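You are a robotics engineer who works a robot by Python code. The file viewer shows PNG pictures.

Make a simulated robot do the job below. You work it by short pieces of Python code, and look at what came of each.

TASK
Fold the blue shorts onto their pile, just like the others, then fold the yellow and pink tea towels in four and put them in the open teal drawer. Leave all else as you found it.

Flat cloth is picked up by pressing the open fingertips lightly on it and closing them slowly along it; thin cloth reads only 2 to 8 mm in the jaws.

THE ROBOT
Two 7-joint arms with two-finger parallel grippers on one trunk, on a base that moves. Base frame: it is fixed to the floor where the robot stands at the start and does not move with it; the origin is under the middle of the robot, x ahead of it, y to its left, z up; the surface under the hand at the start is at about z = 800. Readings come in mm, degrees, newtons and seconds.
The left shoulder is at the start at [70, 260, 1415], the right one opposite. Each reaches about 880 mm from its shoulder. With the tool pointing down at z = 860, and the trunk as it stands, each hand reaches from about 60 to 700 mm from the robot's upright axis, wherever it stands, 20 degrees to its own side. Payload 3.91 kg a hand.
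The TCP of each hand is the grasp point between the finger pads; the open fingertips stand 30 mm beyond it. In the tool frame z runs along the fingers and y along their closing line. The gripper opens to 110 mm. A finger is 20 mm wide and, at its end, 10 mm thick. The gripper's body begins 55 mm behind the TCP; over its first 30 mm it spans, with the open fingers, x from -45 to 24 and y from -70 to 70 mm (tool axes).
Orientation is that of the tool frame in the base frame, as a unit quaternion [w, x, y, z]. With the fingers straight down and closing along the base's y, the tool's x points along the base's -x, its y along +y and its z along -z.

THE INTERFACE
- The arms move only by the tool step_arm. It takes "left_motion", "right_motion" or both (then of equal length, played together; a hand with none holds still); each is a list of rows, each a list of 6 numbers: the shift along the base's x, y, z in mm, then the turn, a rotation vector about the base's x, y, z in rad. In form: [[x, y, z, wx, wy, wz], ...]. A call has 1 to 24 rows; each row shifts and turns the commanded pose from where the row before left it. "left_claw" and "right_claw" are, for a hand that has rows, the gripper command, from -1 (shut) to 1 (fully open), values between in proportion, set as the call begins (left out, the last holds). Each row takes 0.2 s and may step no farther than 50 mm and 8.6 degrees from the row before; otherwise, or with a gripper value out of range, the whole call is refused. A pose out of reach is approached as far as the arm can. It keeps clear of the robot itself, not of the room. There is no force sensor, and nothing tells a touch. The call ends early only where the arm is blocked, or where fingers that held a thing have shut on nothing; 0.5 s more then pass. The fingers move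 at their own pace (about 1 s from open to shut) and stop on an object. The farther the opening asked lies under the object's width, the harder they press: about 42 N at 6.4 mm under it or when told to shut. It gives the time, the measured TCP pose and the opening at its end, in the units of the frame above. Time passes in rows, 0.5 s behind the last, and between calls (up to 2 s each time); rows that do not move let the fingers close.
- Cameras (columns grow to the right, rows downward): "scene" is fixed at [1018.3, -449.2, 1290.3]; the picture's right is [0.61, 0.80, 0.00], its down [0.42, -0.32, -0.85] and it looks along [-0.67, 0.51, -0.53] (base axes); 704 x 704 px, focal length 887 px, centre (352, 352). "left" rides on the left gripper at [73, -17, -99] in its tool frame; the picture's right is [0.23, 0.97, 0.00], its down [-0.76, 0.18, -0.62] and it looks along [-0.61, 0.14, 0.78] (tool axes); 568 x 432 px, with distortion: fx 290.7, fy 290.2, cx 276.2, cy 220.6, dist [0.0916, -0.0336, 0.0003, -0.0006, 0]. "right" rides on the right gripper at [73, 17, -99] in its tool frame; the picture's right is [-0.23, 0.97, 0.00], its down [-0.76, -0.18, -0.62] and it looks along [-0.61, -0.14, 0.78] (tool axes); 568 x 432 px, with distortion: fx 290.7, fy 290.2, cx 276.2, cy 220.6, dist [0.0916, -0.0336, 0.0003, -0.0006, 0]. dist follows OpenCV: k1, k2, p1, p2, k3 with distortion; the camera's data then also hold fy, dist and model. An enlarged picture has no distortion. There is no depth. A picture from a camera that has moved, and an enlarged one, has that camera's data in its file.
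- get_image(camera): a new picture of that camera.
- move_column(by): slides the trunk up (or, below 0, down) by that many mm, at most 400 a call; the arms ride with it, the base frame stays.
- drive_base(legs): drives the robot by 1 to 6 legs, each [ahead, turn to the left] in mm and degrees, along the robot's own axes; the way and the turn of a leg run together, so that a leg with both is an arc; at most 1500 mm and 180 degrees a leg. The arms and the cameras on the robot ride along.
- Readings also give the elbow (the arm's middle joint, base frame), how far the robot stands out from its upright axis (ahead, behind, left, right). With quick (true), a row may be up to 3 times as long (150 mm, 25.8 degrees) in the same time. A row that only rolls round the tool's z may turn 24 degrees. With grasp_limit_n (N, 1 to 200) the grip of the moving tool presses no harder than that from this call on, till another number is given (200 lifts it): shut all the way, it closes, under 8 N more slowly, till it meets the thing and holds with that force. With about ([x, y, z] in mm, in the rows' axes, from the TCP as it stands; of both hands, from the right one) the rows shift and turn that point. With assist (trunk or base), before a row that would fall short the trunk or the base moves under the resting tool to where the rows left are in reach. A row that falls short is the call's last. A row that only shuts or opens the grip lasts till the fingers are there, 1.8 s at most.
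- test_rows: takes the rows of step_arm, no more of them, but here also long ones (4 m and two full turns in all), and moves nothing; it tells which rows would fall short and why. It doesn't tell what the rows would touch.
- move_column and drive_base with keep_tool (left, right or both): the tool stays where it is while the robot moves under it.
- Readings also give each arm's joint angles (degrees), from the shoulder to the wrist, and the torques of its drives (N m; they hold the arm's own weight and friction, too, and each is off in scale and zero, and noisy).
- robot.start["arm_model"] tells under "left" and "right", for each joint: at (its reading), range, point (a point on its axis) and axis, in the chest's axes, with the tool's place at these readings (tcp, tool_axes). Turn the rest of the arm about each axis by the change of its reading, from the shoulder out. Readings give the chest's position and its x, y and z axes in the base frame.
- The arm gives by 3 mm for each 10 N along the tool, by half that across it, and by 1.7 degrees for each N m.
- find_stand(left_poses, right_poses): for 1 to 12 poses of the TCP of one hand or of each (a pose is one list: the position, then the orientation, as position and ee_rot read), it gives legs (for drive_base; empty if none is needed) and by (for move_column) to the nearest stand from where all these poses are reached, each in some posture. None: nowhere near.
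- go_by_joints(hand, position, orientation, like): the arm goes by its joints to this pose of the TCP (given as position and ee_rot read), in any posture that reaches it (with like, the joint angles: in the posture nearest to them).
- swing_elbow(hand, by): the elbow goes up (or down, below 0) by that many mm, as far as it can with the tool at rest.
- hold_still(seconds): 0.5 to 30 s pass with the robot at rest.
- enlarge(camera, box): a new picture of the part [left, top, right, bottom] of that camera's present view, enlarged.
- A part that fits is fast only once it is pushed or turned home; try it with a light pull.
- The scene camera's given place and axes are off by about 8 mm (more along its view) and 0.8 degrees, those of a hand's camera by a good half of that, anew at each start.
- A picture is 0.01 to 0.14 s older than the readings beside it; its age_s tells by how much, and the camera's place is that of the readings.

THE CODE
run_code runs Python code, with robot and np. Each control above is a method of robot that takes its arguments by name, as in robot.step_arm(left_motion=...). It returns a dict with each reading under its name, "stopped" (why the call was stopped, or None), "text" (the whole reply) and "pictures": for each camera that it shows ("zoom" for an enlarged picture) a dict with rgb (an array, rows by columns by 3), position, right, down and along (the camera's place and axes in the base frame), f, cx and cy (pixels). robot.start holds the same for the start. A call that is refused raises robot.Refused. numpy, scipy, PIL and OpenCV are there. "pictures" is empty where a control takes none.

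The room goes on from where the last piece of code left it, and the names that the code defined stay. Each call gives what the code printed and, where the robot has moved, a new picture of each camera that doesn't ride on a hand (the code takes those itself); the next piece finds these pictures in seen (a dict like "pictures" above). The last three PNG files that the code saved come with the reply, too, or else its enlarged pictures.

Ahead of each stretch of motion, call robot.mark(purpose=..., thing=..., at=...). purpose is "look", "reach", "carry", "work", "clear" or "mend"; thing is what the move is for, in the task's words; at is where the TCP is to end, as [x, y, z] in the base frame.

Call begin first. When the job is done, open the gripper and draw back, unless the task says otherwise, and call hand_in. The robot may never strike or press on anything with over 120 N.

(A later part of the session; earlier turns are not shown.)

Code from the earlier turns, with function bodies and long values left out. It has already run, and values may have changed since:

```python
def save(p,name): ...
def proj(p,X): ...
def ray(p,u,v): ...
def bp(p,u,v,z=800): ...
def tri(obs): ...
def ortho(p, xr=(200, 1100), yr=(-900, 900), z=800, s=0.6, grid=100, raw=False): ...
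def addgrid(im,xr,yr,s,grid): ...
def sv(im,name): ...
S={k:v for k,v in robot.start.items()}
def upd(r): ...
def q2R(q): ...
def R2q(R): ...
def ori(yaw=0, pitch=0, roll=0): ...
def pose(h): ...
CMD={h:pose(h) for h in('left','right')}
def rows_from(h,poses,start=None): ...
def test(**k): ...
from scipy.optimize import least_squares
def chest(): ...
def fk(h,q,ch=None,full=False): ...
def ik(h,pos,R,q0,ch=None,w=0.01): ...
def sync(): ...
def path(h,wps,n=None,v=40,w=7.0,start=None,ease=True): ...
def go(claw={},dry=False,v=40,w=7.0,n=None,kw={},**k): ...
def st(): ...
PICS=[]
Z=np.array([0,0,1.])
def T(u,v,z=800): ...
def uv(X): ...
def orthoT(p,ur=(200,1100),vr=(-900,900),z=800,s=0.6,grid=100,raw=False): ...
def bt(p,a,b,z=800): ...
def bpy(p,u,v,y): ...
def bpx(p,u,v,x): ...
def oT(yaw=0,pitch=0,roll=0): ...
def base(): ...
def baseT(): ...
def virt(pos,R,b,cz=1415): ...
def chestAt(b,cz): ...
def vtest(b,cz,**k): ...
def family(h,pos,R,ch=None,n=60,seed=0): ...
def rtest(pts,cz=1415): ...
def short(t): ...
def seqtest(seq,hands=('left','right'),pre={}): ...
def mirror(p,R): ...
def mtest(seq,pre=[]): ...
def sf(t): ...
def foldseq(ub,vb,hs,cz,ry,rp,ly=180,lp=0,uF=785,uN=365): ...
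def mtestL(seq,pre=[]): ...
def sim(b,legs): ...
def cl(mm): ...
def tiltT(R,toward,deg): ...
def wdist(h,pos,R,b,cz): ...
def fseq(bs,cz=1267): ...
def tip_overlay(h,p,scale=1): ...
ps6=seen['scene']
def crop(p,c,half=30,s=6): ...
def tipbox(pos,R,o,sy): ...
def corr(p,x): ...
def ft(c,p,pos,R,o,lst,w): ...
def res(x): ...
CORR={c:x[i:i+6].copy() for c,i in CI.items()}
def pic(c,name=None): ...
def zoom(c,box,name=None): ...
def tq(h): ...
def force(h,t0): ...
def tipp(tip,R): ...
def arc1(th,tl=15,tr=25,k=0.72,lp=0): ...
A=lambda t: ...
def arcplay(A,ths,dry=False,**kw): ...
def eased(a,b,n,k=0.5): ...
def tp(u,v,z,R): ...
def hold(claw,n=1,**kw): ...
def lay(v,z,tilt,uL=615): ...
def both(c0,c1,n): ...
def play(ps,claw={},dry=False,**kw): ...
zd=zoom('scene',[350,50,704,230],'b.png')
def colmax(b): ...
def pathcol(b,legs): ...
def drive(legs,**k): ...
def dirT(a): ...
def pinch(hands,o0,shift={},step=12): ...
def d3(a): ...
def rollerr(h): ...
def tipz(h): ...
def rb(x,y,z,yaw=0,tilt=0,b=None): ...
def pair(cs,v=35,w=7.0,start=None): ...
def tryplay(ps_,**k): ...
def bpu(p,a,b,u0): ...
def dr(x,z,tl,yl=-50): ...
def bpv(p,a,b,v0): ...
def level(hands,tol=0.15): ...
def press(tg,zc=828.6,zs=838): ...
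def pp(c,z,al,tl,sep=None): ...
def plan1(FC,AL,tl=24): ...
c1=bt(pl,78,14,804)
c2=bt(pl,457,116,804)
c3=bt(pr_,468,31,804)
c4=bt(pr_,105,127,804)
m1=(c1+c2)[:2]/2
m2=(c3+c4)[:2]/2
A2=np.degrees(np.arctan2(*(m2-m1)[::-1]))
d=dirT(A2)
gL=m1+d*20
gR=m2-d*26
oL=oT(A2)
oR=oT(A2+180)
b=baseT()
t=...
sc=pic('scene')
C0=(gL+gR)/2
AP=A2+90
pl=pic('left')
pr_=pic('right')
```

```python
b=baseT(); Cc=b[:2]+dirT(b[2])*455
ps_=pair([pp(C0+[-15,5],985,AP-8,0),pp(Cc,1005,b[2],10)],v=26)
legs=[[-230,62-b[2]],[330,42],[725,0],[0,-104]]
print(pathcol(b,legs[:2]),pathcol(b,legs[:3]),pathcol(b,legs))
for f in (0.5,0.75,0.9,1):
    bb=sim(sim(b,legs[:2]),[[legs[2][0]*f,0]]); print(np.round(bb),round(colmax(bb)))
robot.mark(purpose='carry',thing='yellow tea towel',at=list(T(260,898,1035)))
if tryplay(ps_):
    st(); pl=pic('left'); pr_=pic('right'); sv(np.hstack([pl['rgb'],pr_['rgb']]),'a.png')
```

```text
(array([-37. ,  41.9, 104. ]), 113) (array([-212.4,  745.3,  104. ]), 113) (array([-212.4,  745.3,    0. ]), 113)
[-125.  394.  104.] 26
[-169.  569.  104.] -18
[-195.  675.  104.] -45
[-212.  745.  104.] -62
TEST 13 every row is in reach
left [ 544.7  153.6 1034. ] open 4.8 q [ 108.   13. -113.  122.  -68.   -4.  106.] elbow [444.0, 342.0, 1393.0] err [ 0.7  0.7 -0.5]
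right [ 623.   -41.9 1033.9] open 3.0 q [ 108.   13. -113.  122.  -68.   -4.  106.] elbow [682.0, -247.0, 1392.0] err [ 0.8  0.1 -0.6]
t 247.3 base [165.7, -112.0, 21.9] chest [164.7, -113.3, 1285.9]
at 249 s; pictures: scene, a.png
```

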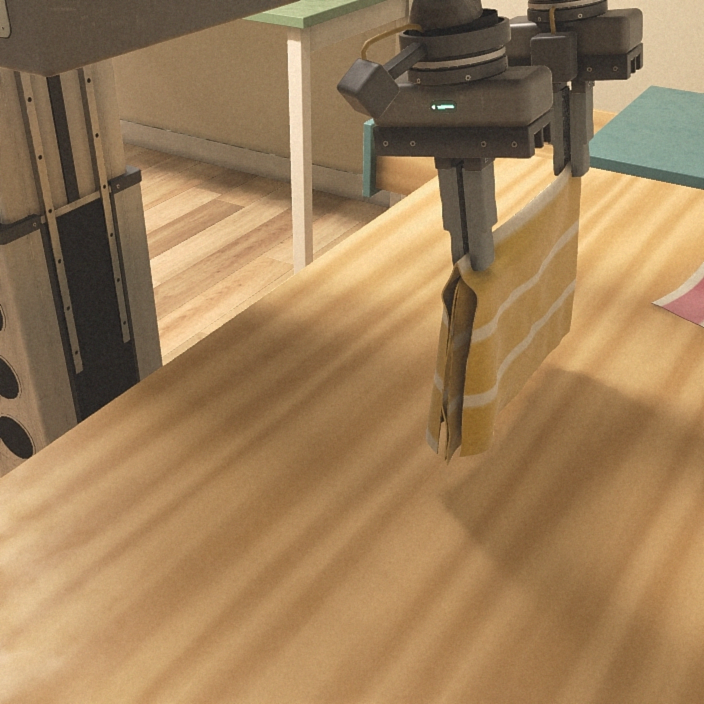

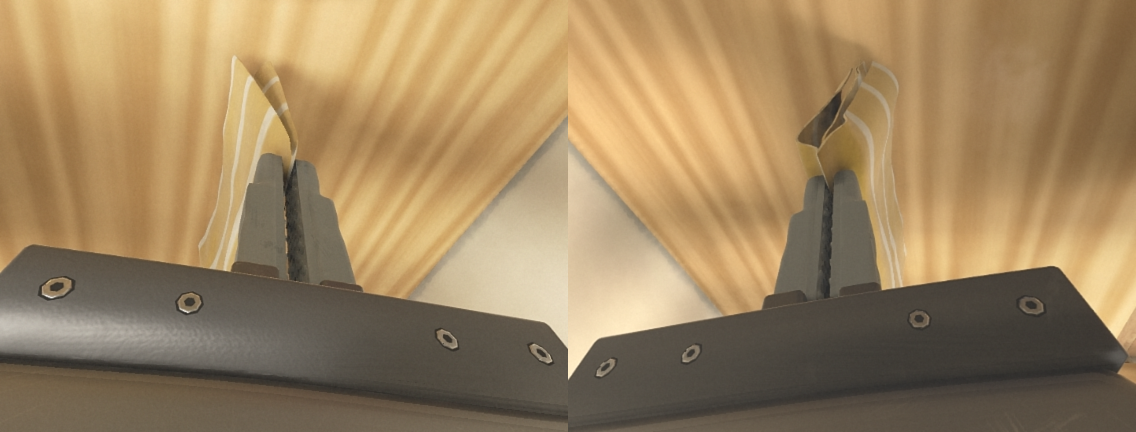

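```python
b=baseT()
def solve_legs(b,tgt,f,x0):
    s=least_squares(lambda x:sim(b,f(x))[:2]-np.array(tgt),x0).x; return f(s)
legs=solve_legs(b,(-245,790),lambda x:[[-260,62-b[2]],[330,x[0]],[x[1],0],[0,-62-x[0]]],[42,760]); print(np.round(legs),pathcol(b,legs))
drive(legs); st()
pl=pic('left'); pr_=pic('right'); sv(np.hstack([pl['rgb'],pr_['rgb']]),'a.png'); s1=pic('scene')
sv(np.hstack([orthoT(p,(-80,500),(500,1100),z=745,s=1.0,grid=50) for p in(pl,pr_)]),'o1.png')
```

```text
[[-260.   62.]
 [ 330.   42.]
 [ 785.    0.]
 [   0. -104.]] (array([-245.,  790.,    0.]), 89)
base [-226.3  798.7   -1.2]
left [-122.5  913.2 1034.1] open 4.8 q [ 108.   13. -113.  122.  -68.   -4.  106.] elbow [-219.0, 1104.0, 1392.0] err [0. 0. 0.]
right [ -48.5  716.4 1033.9] open 2.6 q [ 108.   13. -112.  122.  -68.   -4.  107.] elbow [6.0, 511.0, 1391.0] err [0. 0. 0.]
t 264.0 base [-509.6, 655.3, 20.9] chest [-508.1, 654.9, 1285.9]
at 264 s; pictures: scene, a.png, o1.png
```

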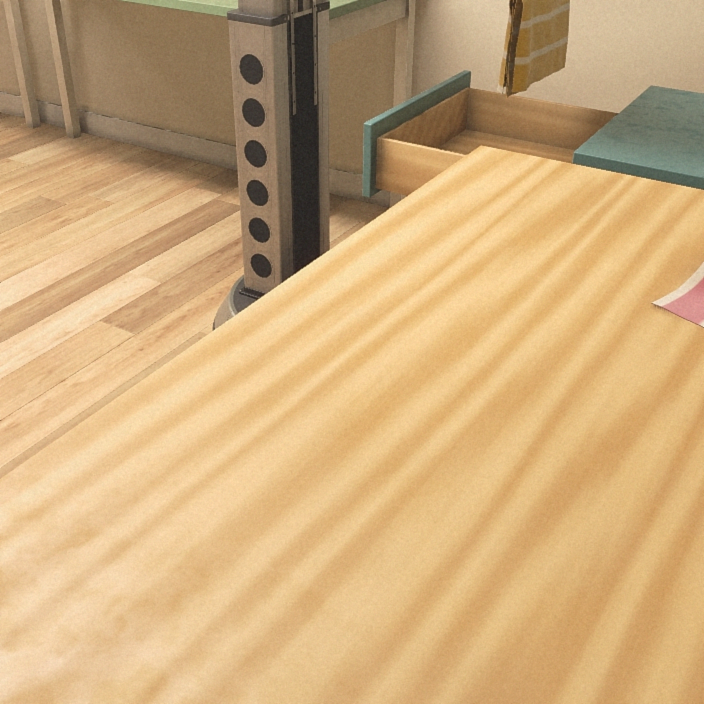

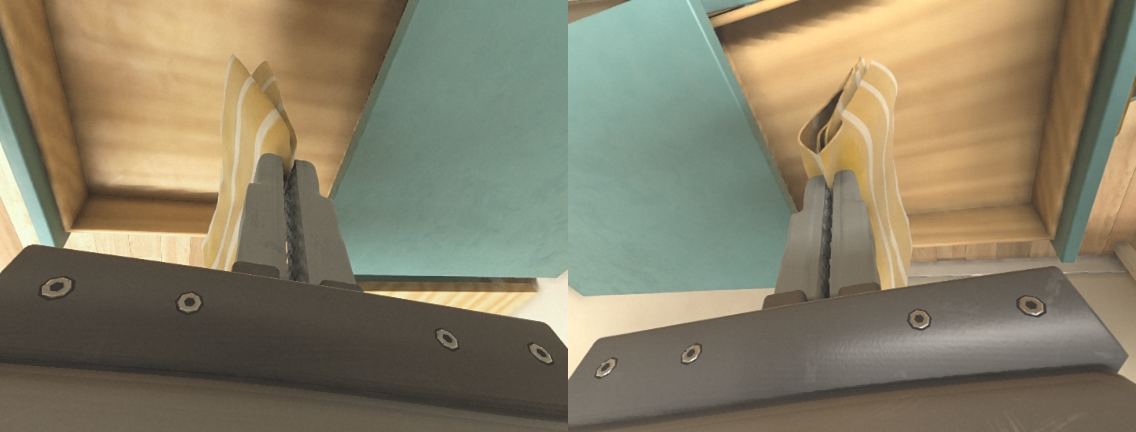

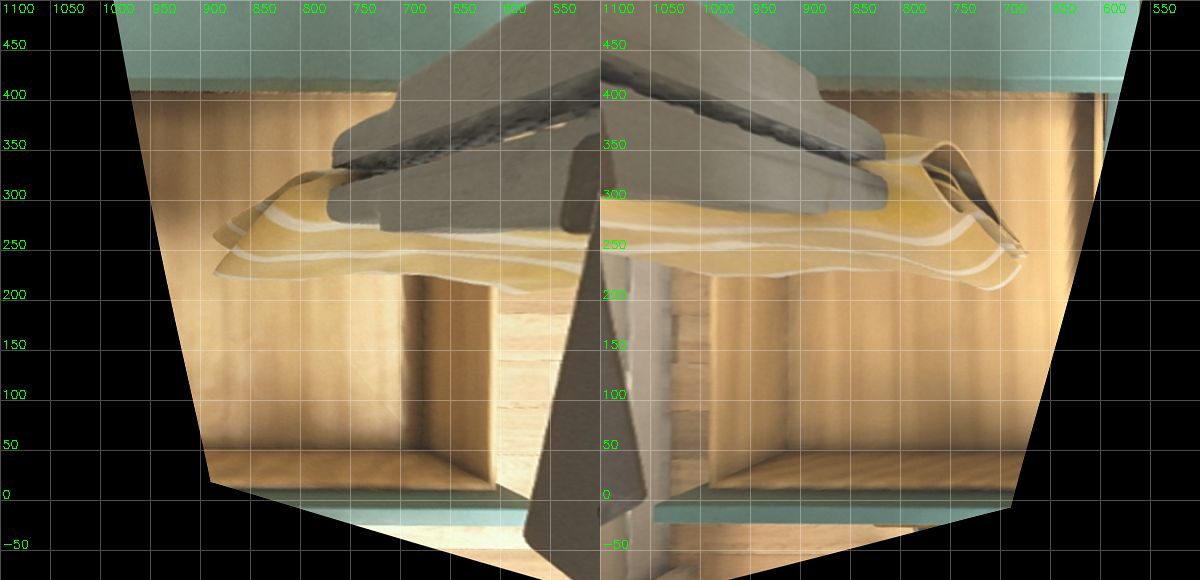

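```python
za=zoom('right',[430,170,530,270],'a.png'); zb=zoom('left',[30,165,130,265],'b.png'); zc=zoom('scene',[440,60,510,150],'c.png')
for n,o in dict(farfloor=[(pr_,464,203),(zd,233,257)],fartop=[(pr_,484,236),(zd,238,175)],neartop=[(pl,72,230),(zd,66,273)]).items():
    X,e=tri(o); print(n,np.round(uv(X),1),e)
```

```text
farfloor [ 18.8 994.3 649.6] [array([-2.5,  0.9]), array([-3.3,  0. ])]
fartop [ 18.8 987.9 742.9] [array([-3.4,  0.9]), array([-3.7, -0.1])]
neartop [ 19.1 606.4 742.9] [array([ 0.2, -0.1]), array([0.1, 0.1])]
at 264 s; pictures: a.png, b.png, c.png
```

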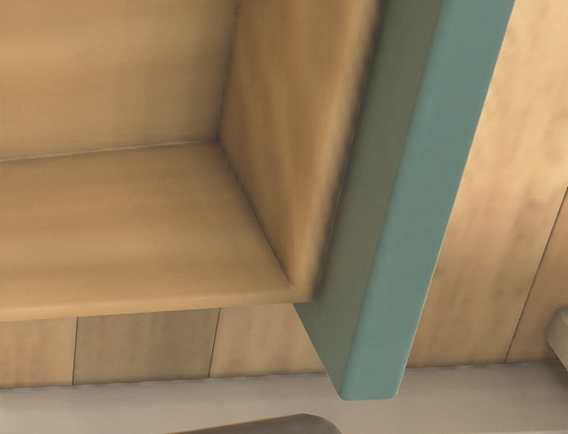

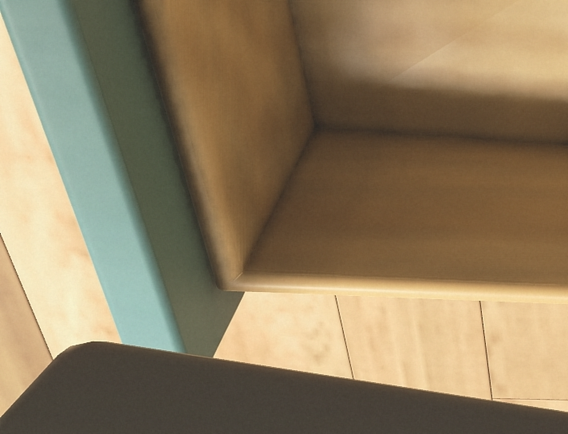

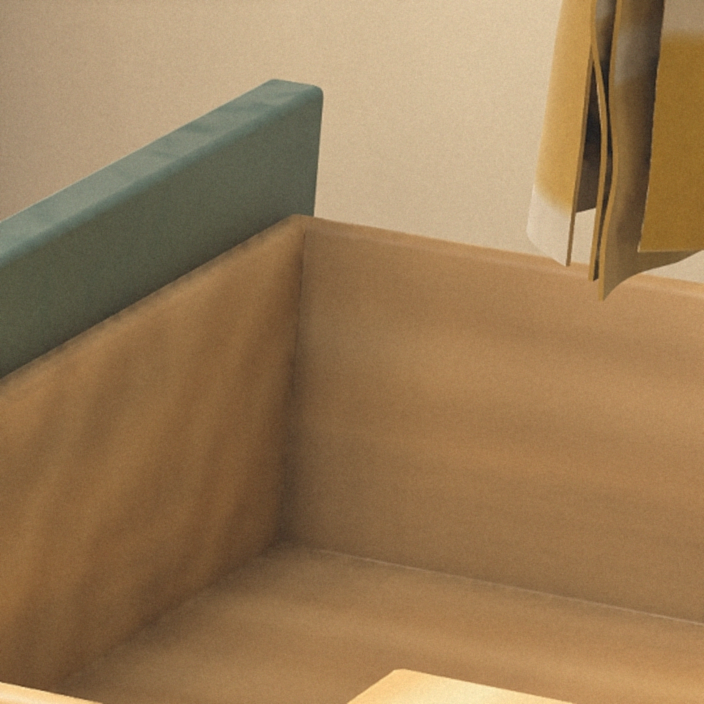

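```python
VD=798
pre=[pp((345,VD),900,0,16),pp((368,VD),835,0,18)]
layy=[pp((362,VD),805,0,18),pp((325,VD),762,0,20),pp((268,VD),707,0,20),pp((232,VD),677,0,18),pp((216,VD),668,0,16)]
r=play(pair(pre+layy),dry=True)
for c in (layy[-1],):
    print([np.round(uv(p+R.apply([73,sg*17,-99]))) for (p,R),sg in zip(c,(-1,1))])
if 'short' not in r['text']:
    robot.mark(purpose='carry',thing='yellow tea towel',at=list(layy[-1][0][0]))
    play(pair(pre,v=24)); upd(robot.hold_still(seconds=0.5))
    play(pair(layy[:3],v=18)); st()
    pl=pic('left'); pr_=pic('right'); sv(np.hstack([pl['rgb'],pr_['rgb']]),'a.png'); zc=zoom('scene',[420,20,640,170],'c.png')
```

```text
TEST 13 every row is in reach
[array([164., 976., 787.]), array([164., 620., 787.])]
left [-100.7  933.8  736.4] open 4.4 q [  69.   11. -124.   88.  -46.  -39.   75.] elbow [-230.0, 1091.0, 1135.0] err [-0.5  0.1  1.2]
right [-21.4 738.9 735.3] open 2.6 q [  69.    9. -124.   86.  -45.  -37.   72.] elbow [-16.0, 529.0, 1133.0] err [-0.1 -0.2  0.1]
t 270.8 base [-509.6, 655.3, 20.9] chest [-508.3, 654.9, 1285.7]
at 271 s; pictures: scene, a.png, c.png
```

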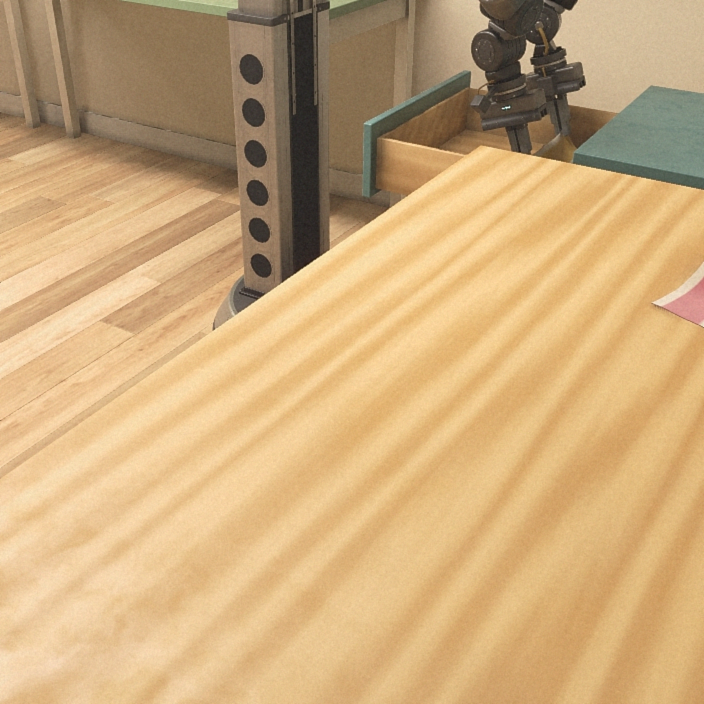

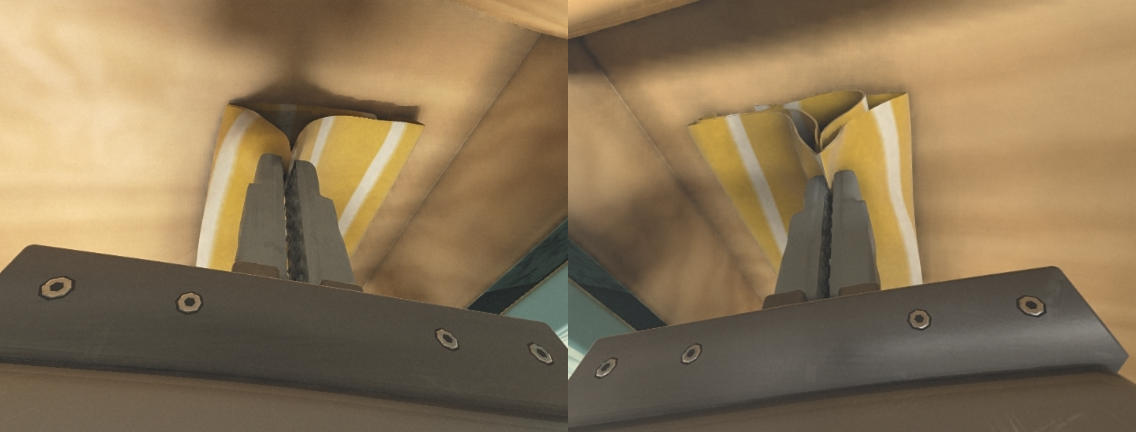

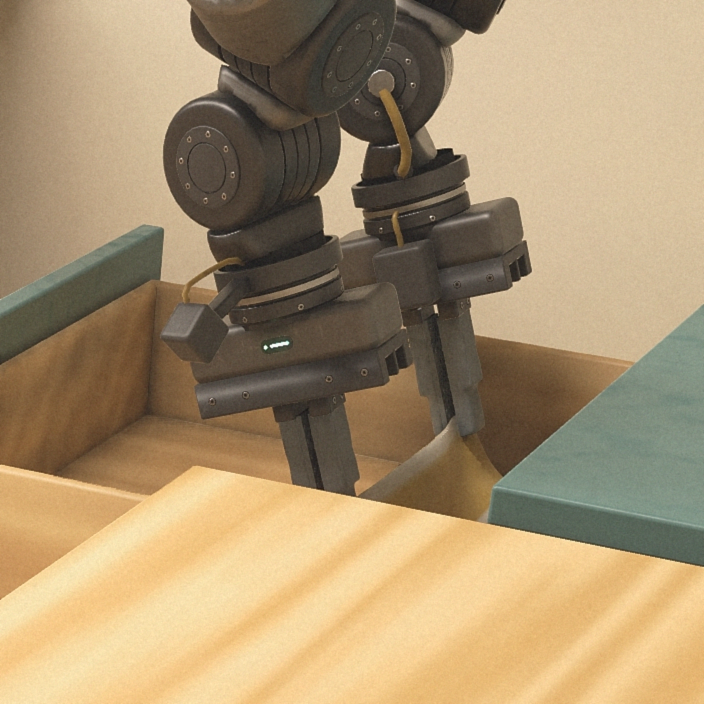

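```python
zl=zoom('left',[190,60,440,250],'a.png'); zr=zoom('right',[110,60,370,250],'b.png')
sv(np.hstack([orthoT(p,(150,450),(620,980),z=653,s=1.6,grid=50) for p in(pl,pr_)]),'o1.png')
```

```text
at 271 s; pictures: a.png, b.png, o1.png
```

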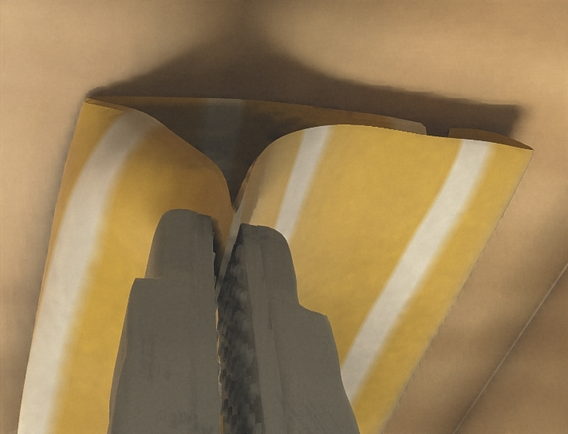

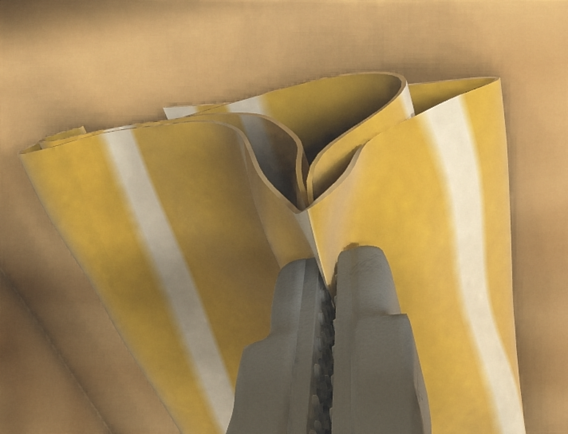

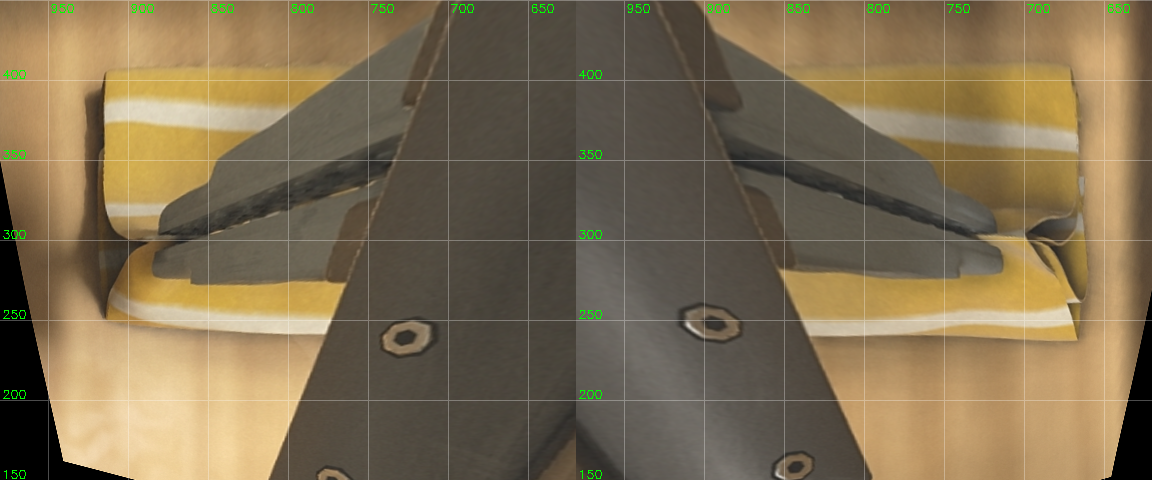

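```python
if tryplay(pair([pp((225,VD),703,0,20),pp((198,VD),690,0,20)],v=14)):
    zl=zoom('left',[200,60,500,270],'a.png'); zr=zoom('right',[50,60,370,270],'b.png')
    pl=pic('left'); pr_=pic('right')
    sv(np.hstack([orthoT(p,(120,450),(620,980),z=655,s=1.6,grid=50) for p in(pl,pr_)]),'o1.png')
```

```text
TEST 6 every row is in reach
at 273 s; pictures: scene, a.png, b.png, o1.png
```

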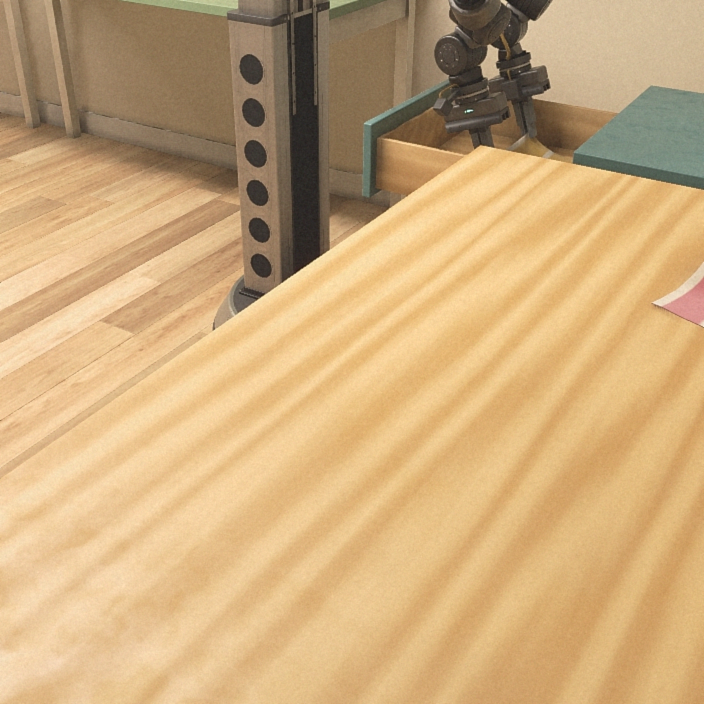

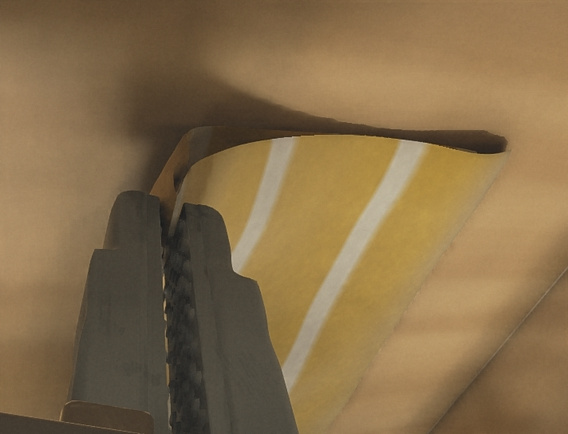

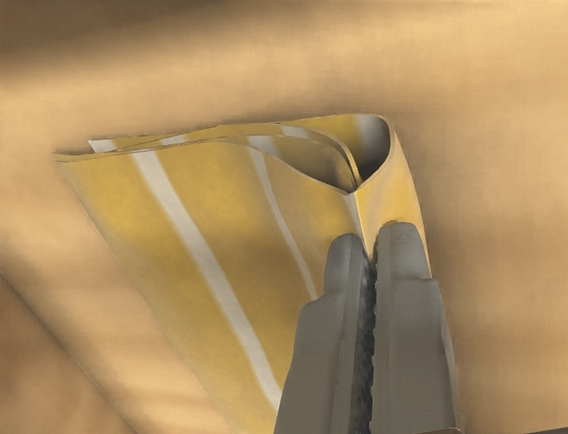

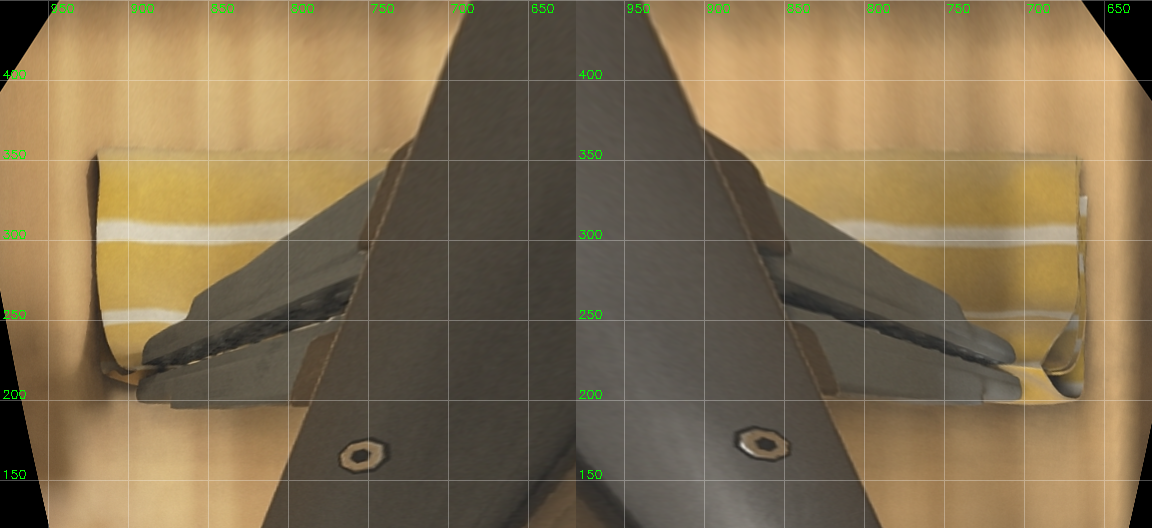

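```python
print('back wall',bt(pl,500,85,650),bt(pl,440,175,650),bt(pr_,60,125,650))
robot.mark(purpose='mend',thing='yellow tea towel',at=list(pp((180,VD),668,0,20)[0][0]))
if tryplay(pair([pp((270,VD),790,0,20),pp((330,VD),835,0,22),pp((366,VD),832,0,24)],v=22)):
    upd(robot.hold_still(seconds=0.8))
    pl=pic('left'); pr_=pic('right'); sv(np.hstack([pl['rgb'],pr_['rgb']]),'a.png')
    zl=zoom('left',[170,0,370,170],'b.png'); zr=zoom('right',[200,0,400,170],'c.png')
```

```text
back wall [364.6 950.5 650. ] [367.5 878.6 650. ] [377.  661.6 650. ]
TEST 11 every row is in reach
at 278 s; pictures: scene, a.png, b.png, c.png
```

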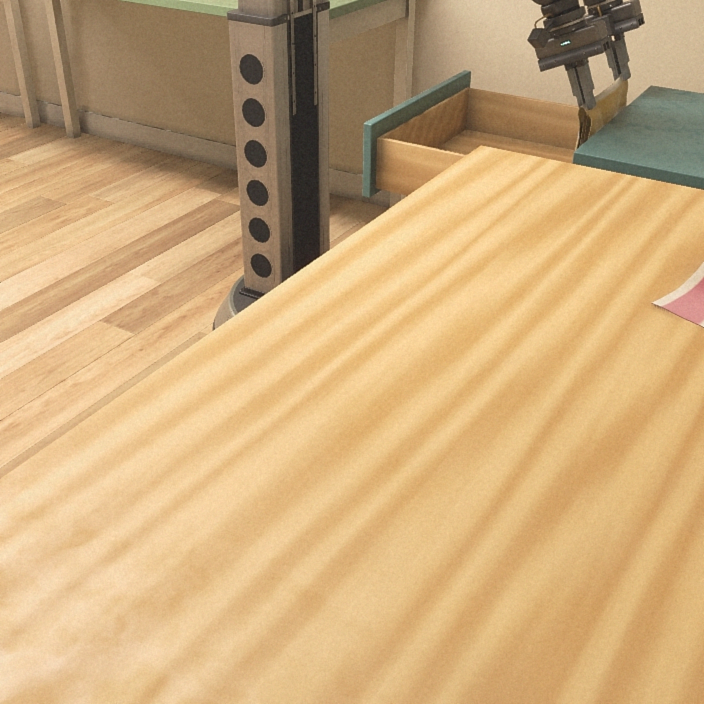

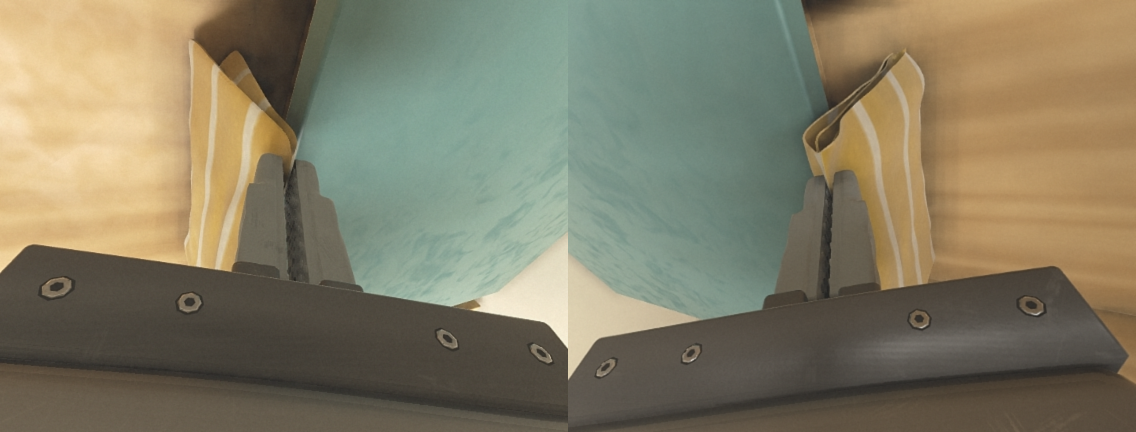

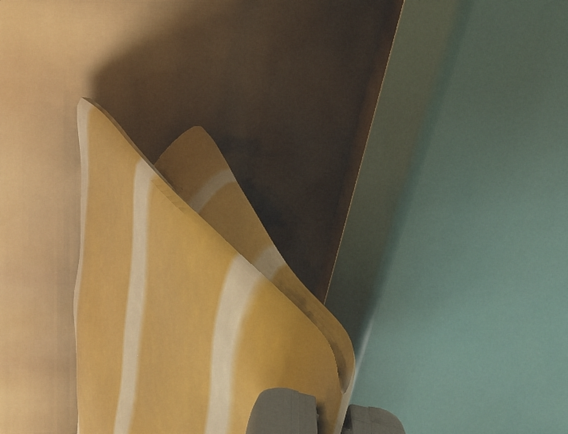

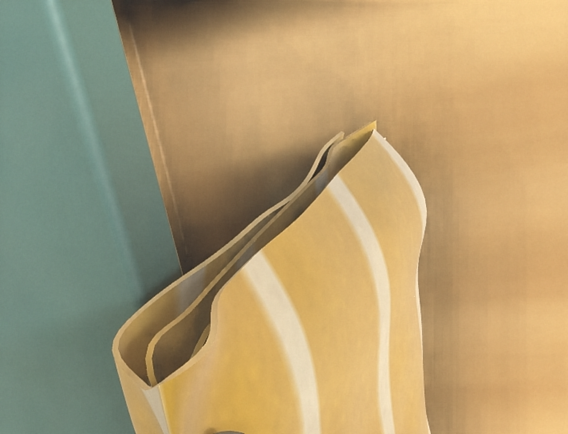

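```python
zprev=PICS[-9]
layy=[pp((345,VD),817,0,22),pp((300,VD),799,0,22),pp((250,VD),765,0,22),pp((200,VD),715,0,22),pp((172,VD),685,0,22)]
if tryplay(pair(layy,v=18)):
    st(); zl=zoom('left',[200,60,500,270],'a.png'); zr=zoom('right',[50,60,370,270],'b.png')
    pl=pic('left'); pr_=pic('right')
    sv(np.hstack([orthoT(p,(100,560),(620,980),z=654,s=1.5,grid=50) for p in(pl,pr_)]),'o1.png')
```

```text
TEST 14 every row is in reach
left [-190.9  896.6  713.8] open 4.4 q [  61.   11. -126.   99.  -50.  -56.   85.] elbow [-251.0, 1081.0, 1089.0] err [-0.8 -0.7  1. ]
right [-112.   702.5  713.2] open 2.6 q [  62.    9. -126.   97.  -49.  -54.   83.] elbow [-37.0, 521.0, 1091.0] err [-0.8 -0.1  0.4]
t 281.3 base [-509.6, 655.3, 20.9] chest [-508.2, 654.8, 1286.1]
at 281 s; pictures: scene, a.png, b.png, o1.png
```

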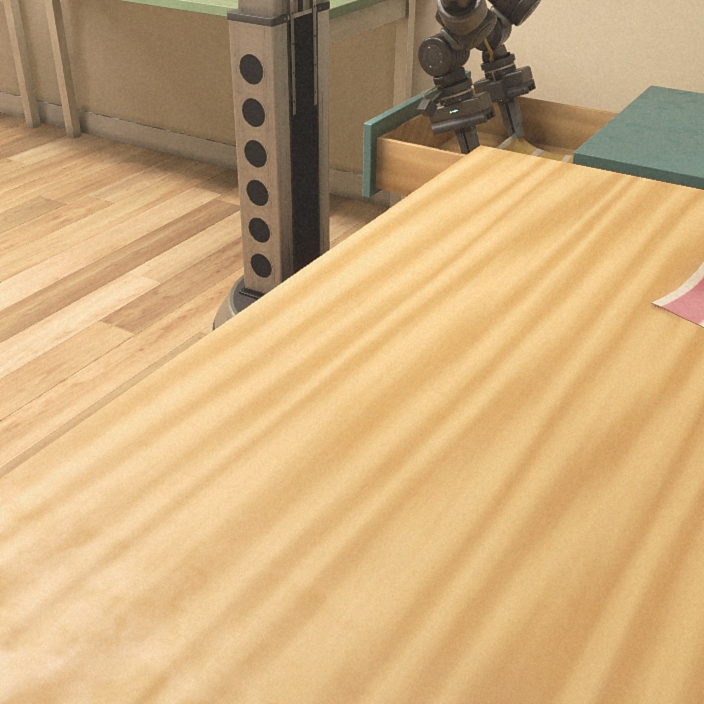

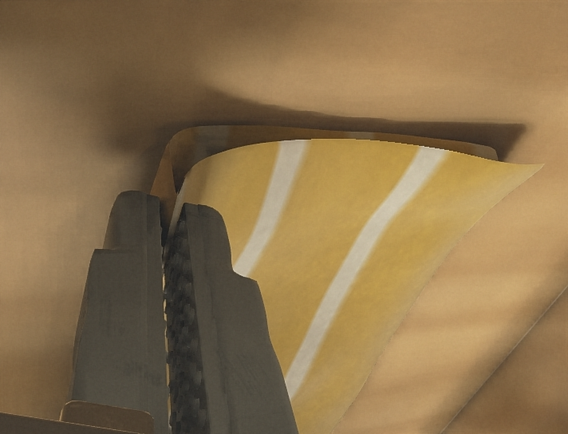

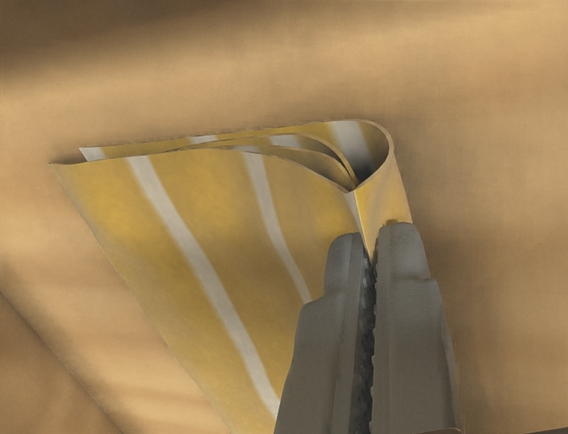

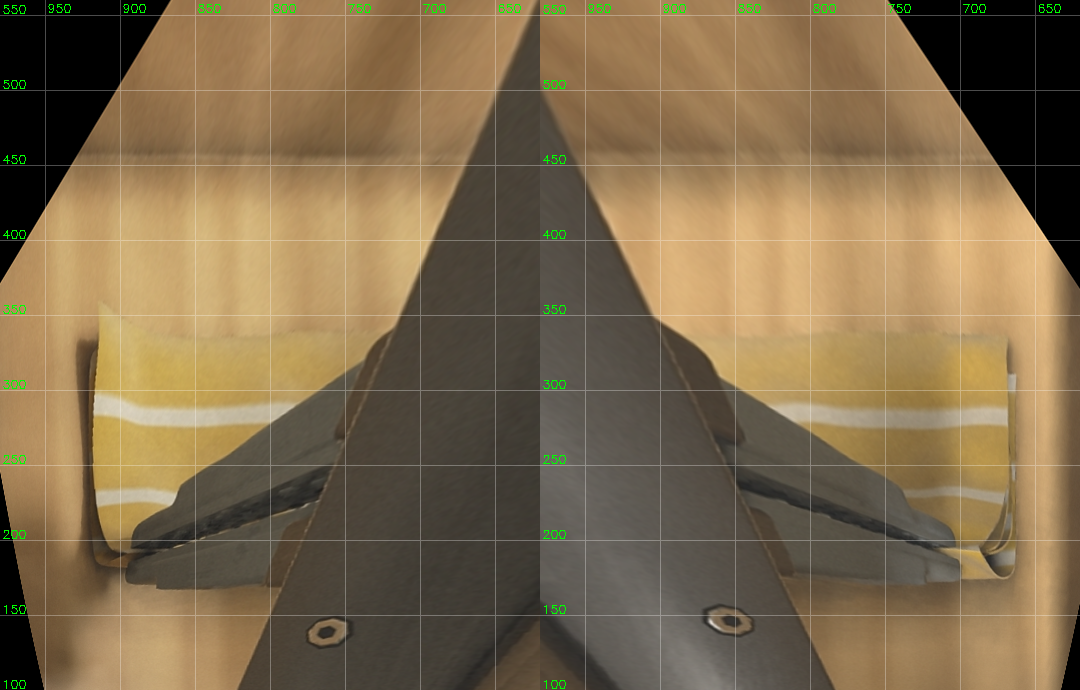

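```python
robot.mark(purpose='carry',thing='yellow tea towel',at=list(pp((240,VD),660,0,22)[0][0]))
if tryplay(pair([pp((160,VD),667,0,24),pp((160,VD),660,0,24),pp((190,VD),659,0,24)],v=9)):
    st(); zl=zoom('left',[200,60,540,290],'a.png'); zr=zoom('right',[20,60,370,290],'b.png')
    pl=pic('left'); pr_=pic('right')
    sv(np.hstack([orthoT(p,(100,560),(620,980),z=655,s=1.5,grid=50) for p in(pl,pr_)]),'o1.png')
```

```text
TEST 7 every row is in reach
left [-175.   903.1  688.3] open 4.8 q [  58.   12. -126.   92.  -41.  -55.   74.] elbow [-262.0, 1081.0, 1075.0] err [-0.7 -0.6  1.9]
right [-97.3 709.1 687.8] open 2.6 q [  58.   10. -125.   90.  -40.  -55.   71.] elbow [-46.0, 511.0, 1073.0] err [-1.9  0.1  1.4]
t 283.3 base [-509.6, 655.3, 20.9] chest [-509.0, 654.5, 1286.1]
at 283 s; pictures: scene, a.png, b.png, o1.png
```

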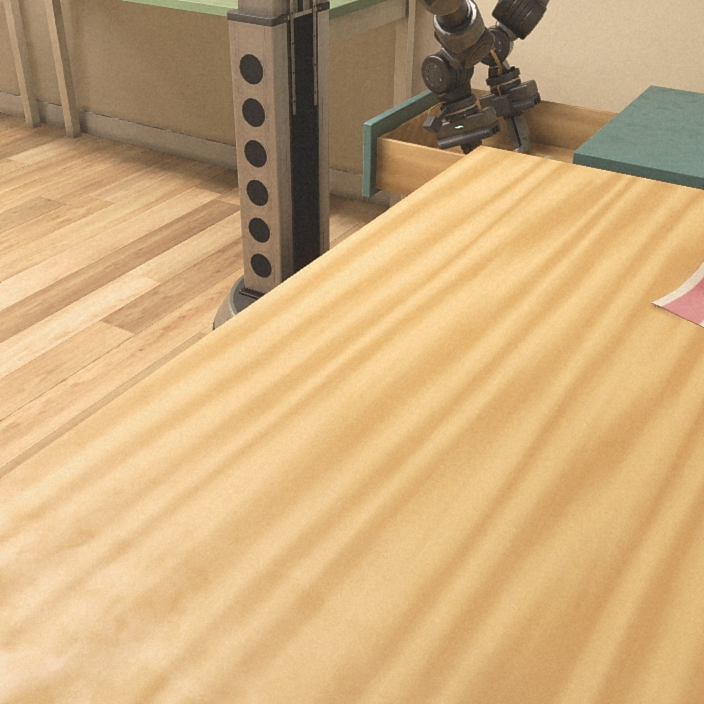

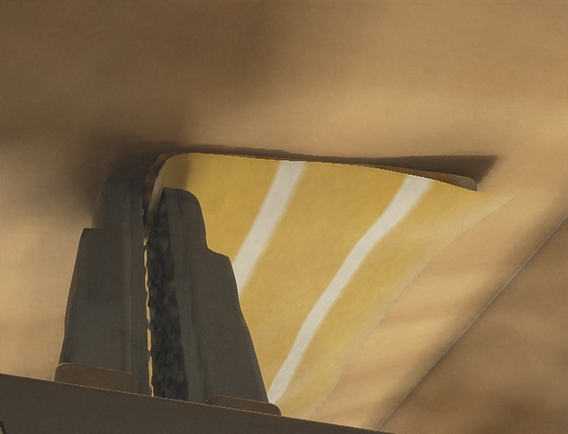

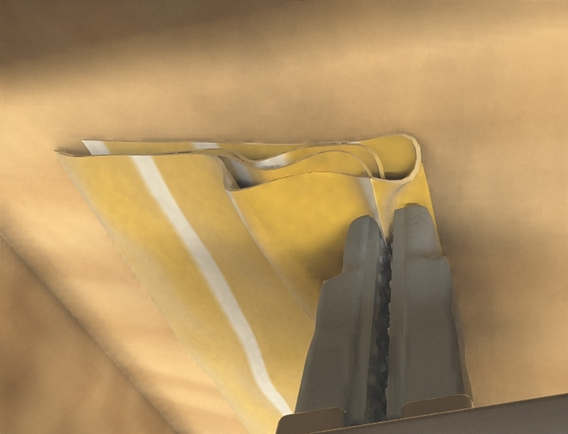

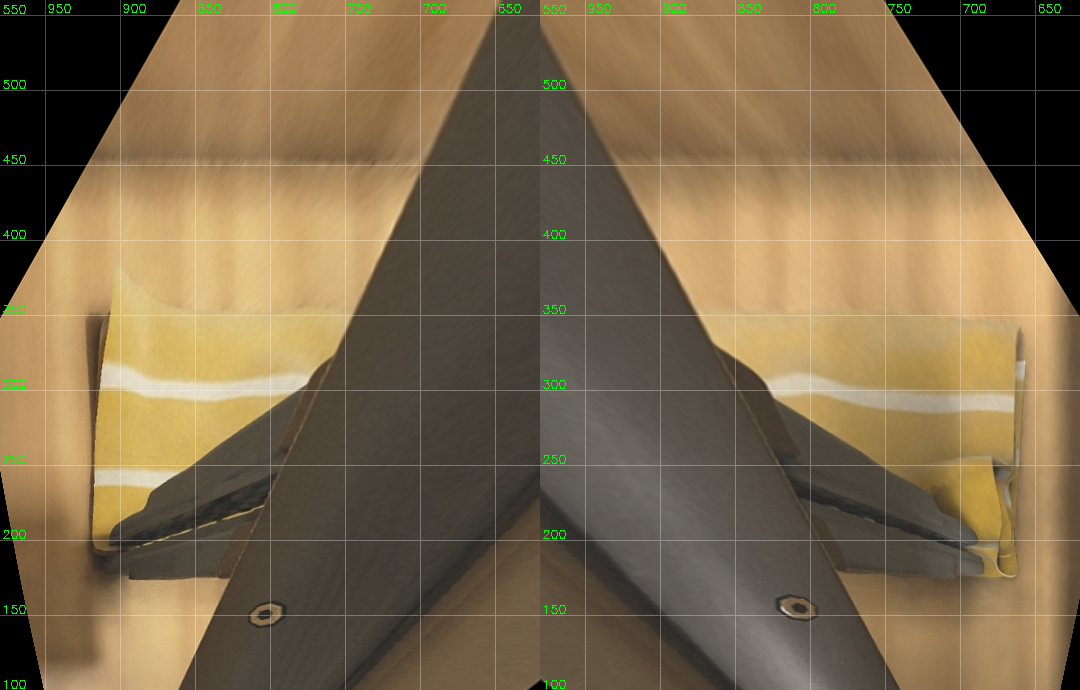

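```python
robot.mark(purpose='mend',thing='yellow tea towel',at=list(pp((155,VD),664,0,22)[0][0]))
if tryplay(pair([pp((172,VD),663,0,24),pp((152,VD),664,0,22)],v=10)):
    zr0=zoom('right',[20,60,370,290])
    robot.mark(purpose='clear',thing='yellow tea towel',at=list(T(150,930,860)))
    go(left=[(CMD['left'][0]+Z*6,CMD['left'][1])],right=[(CMD['right'][0]+Z*6,CMD['right'][1])],n=3,claw={'left':cl(36),'right':cl(36)})
    oD=tiltT(oT(10),0,20)
    wl=[(CMD['left'][0]+T(5,0,70),tiltT(oT(-90),0,15)),(T(170,1030,900),oT(-90))]
    wr=[(CMD['right'][0]+T(5,0,70),tiltT(oT(90),0,15)),tp(250,790,790,oD)]
    r=go(left=wl,right=wr,v=30,dry=True)
    if 'short' not in r['text']:
        go(left=wl[:1],right=wr[:1],v=25); go(left=wl[1:],right=wr[1:],claw={'right':1}); st()
    pl=pic('left'); pr_=pic('right'); sv(np.hstack([zr0['rgb'][:432],pl['rgb'],pr_['rgb']]),'a.png')
    sv(np.hstack([orthoT(p,(100,500),(620,980),z=656,s=1.5,grid=50) for p in(pl,pr_)]),'o1.png')
```

```text
TEST 4 every row is in reach
TEST 14 every row is in reach
left [-230.2 1018.3  900.9] open 35.5 q [  87.   36. -115.  125.  -69.  -17.   87.] elbow [-304.0, 1223.0, 1255.0] err [-1.  -0.2  0.9]
right [-75.  822.2 818.7] open 109.9 q [  65.   -0. -100.   87.  -77.  -44.  165.] elbow [-43.0, 587.0, 1122.0] err [-0.6 -0.   0.5]
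t 289.8 base [-509.6, 655.3, 20.9] chest [-508.4, 655.3, 1285.7]
at 290 s; pictures: scene, a.png, o1.png
```

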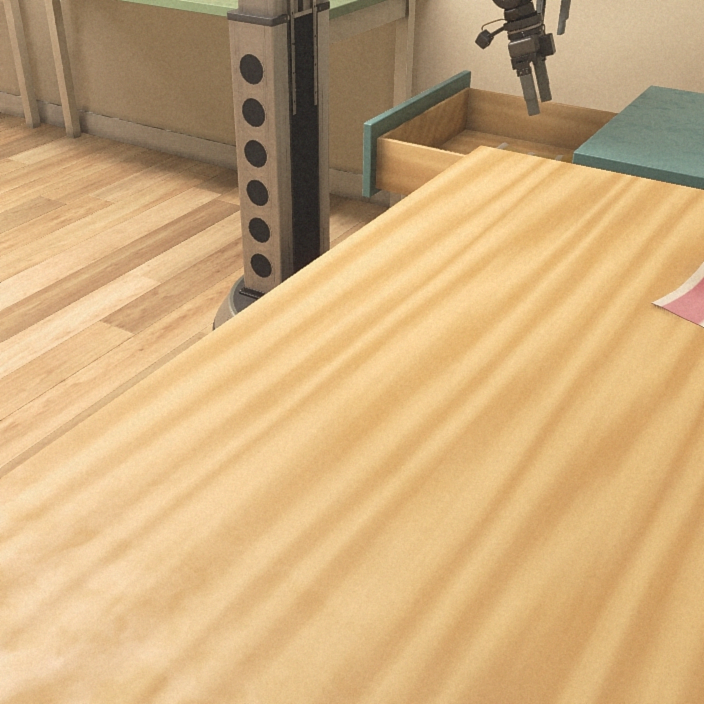

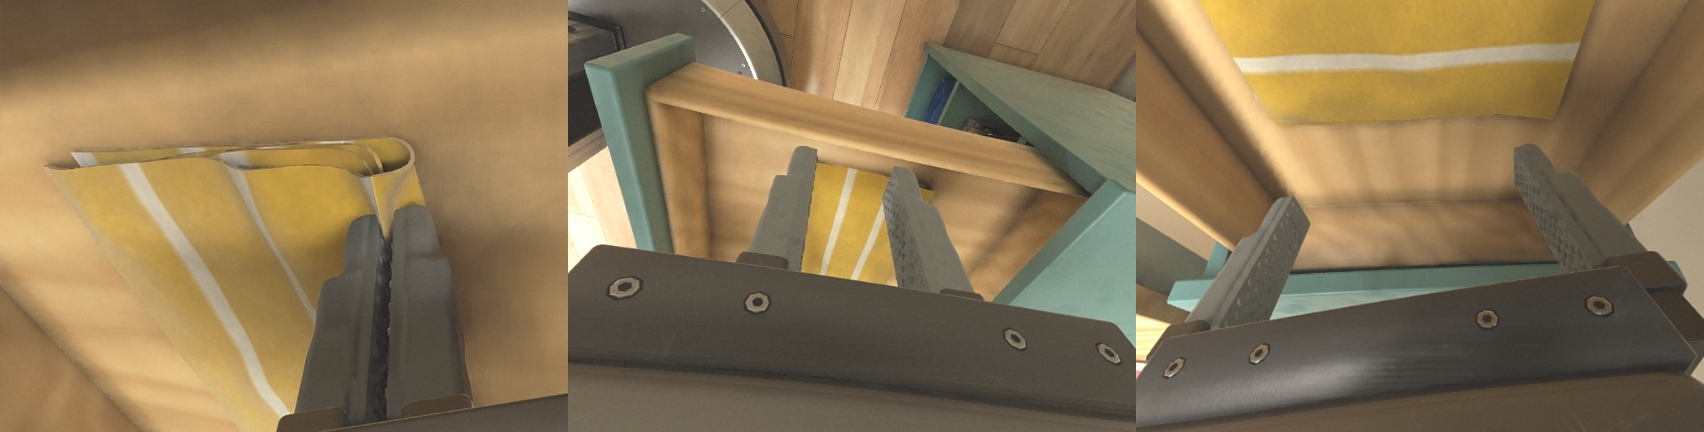

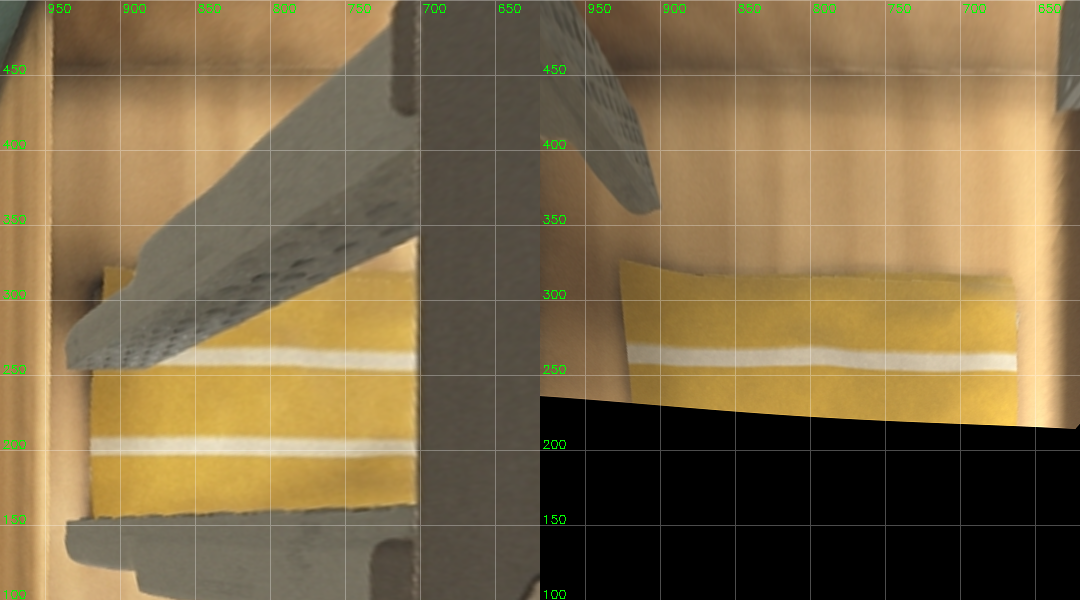

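```python
oD=tiltT(oT(5),5,22)
r=go(right=[tp(270,792,700,oD),tp(272,792,657,oD),tp(364,792,657,oD)],dry=True)
if 'short' not in r['text']:
    robot.mark(purpose='work',thing='yellow tea towel',at=list(tp(364,792,657,oD)[0]))
    go(right=[tp(268,792,700,oD),tp(272,792,666,oD)],v=25); t0=tq('right'); e0=pose('right')[0][2]-CMD['right'][0][2]
    for z in (660,657.5,655.5,653.5):
        go(right=[tp(272,792,z,oD)],n=1); e=pose('right')[0][2]-CMD['right'][0][2]; print(z,tipz('right'),round(e-e0,1),force('right',t0),rollerr('right'))
        if e-e0>0.9: break
    ZD=z; pl=pic('left'); pr_=pic('right'); sv(np.hstack([pl['rgb'],pr_['rgb']]),'a.png')
```

```text
TEST 7 every row is in reach
660 660.7 0.4 [-0.6 -2.9  4.3] 0.01
657.5 659.8 2.0 [1.  1.3 3.3] 0.01
at 293 s; pictures: scene, a.png
```

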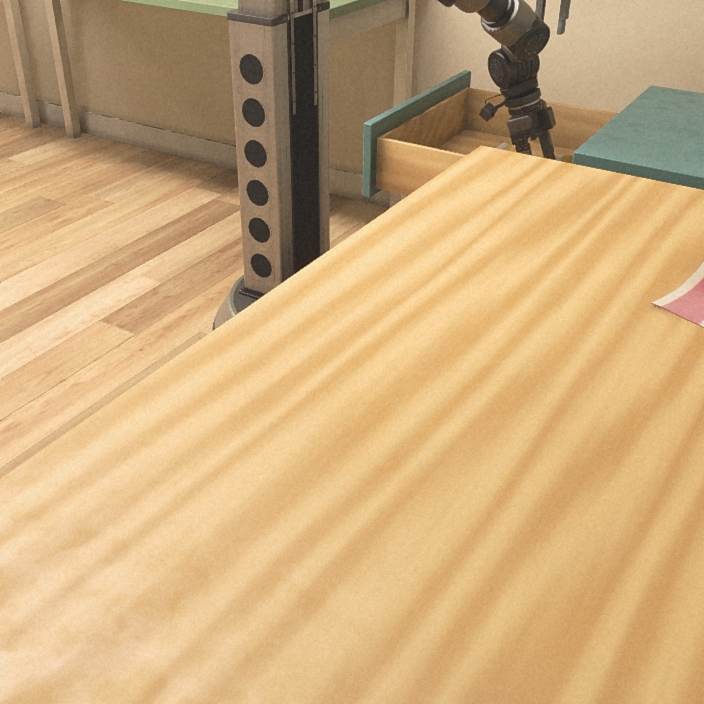

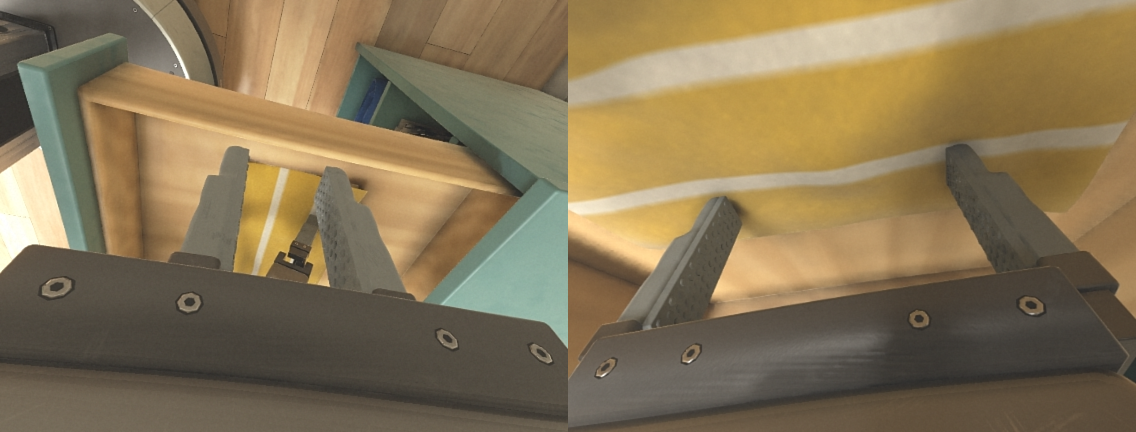

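```python
go(right=[tp(362,792,658.2,oD)],v=12); print(tipz('right'),np.round(uv(pose('right')[0]-CMD['right'][0]),1))
p0=pic('right')
robot.mark(purpose='clear',thing='yellow tea towel',at=list(T(200,700,930)))
wr=[tp(352,792,690,oD),tp(270,770,800,tiltT(oT(20),10,12)),tp(215,735,900,oT(45))]
r=go(right=wr,dry=True)
if 'short' not in r['text']: go(right=wr,v=35)
pl=pic('left'); pr_=pic('right'); sv(np.hstack([p0['rgb'],pl['rgb'],pr_['rgb']]),'a.png')
sv(np.hstack([orthoT(p,(0,500),(600,1000),z=657,s=1.3,grid=50) for p in(pl,pr_)]),'o1.png')
```

```text
659.9 [-1.2 -0.5  1.7]
TEST 9 every row is in reach
at 297 s; pictures: scene, a.png, o1.png
```

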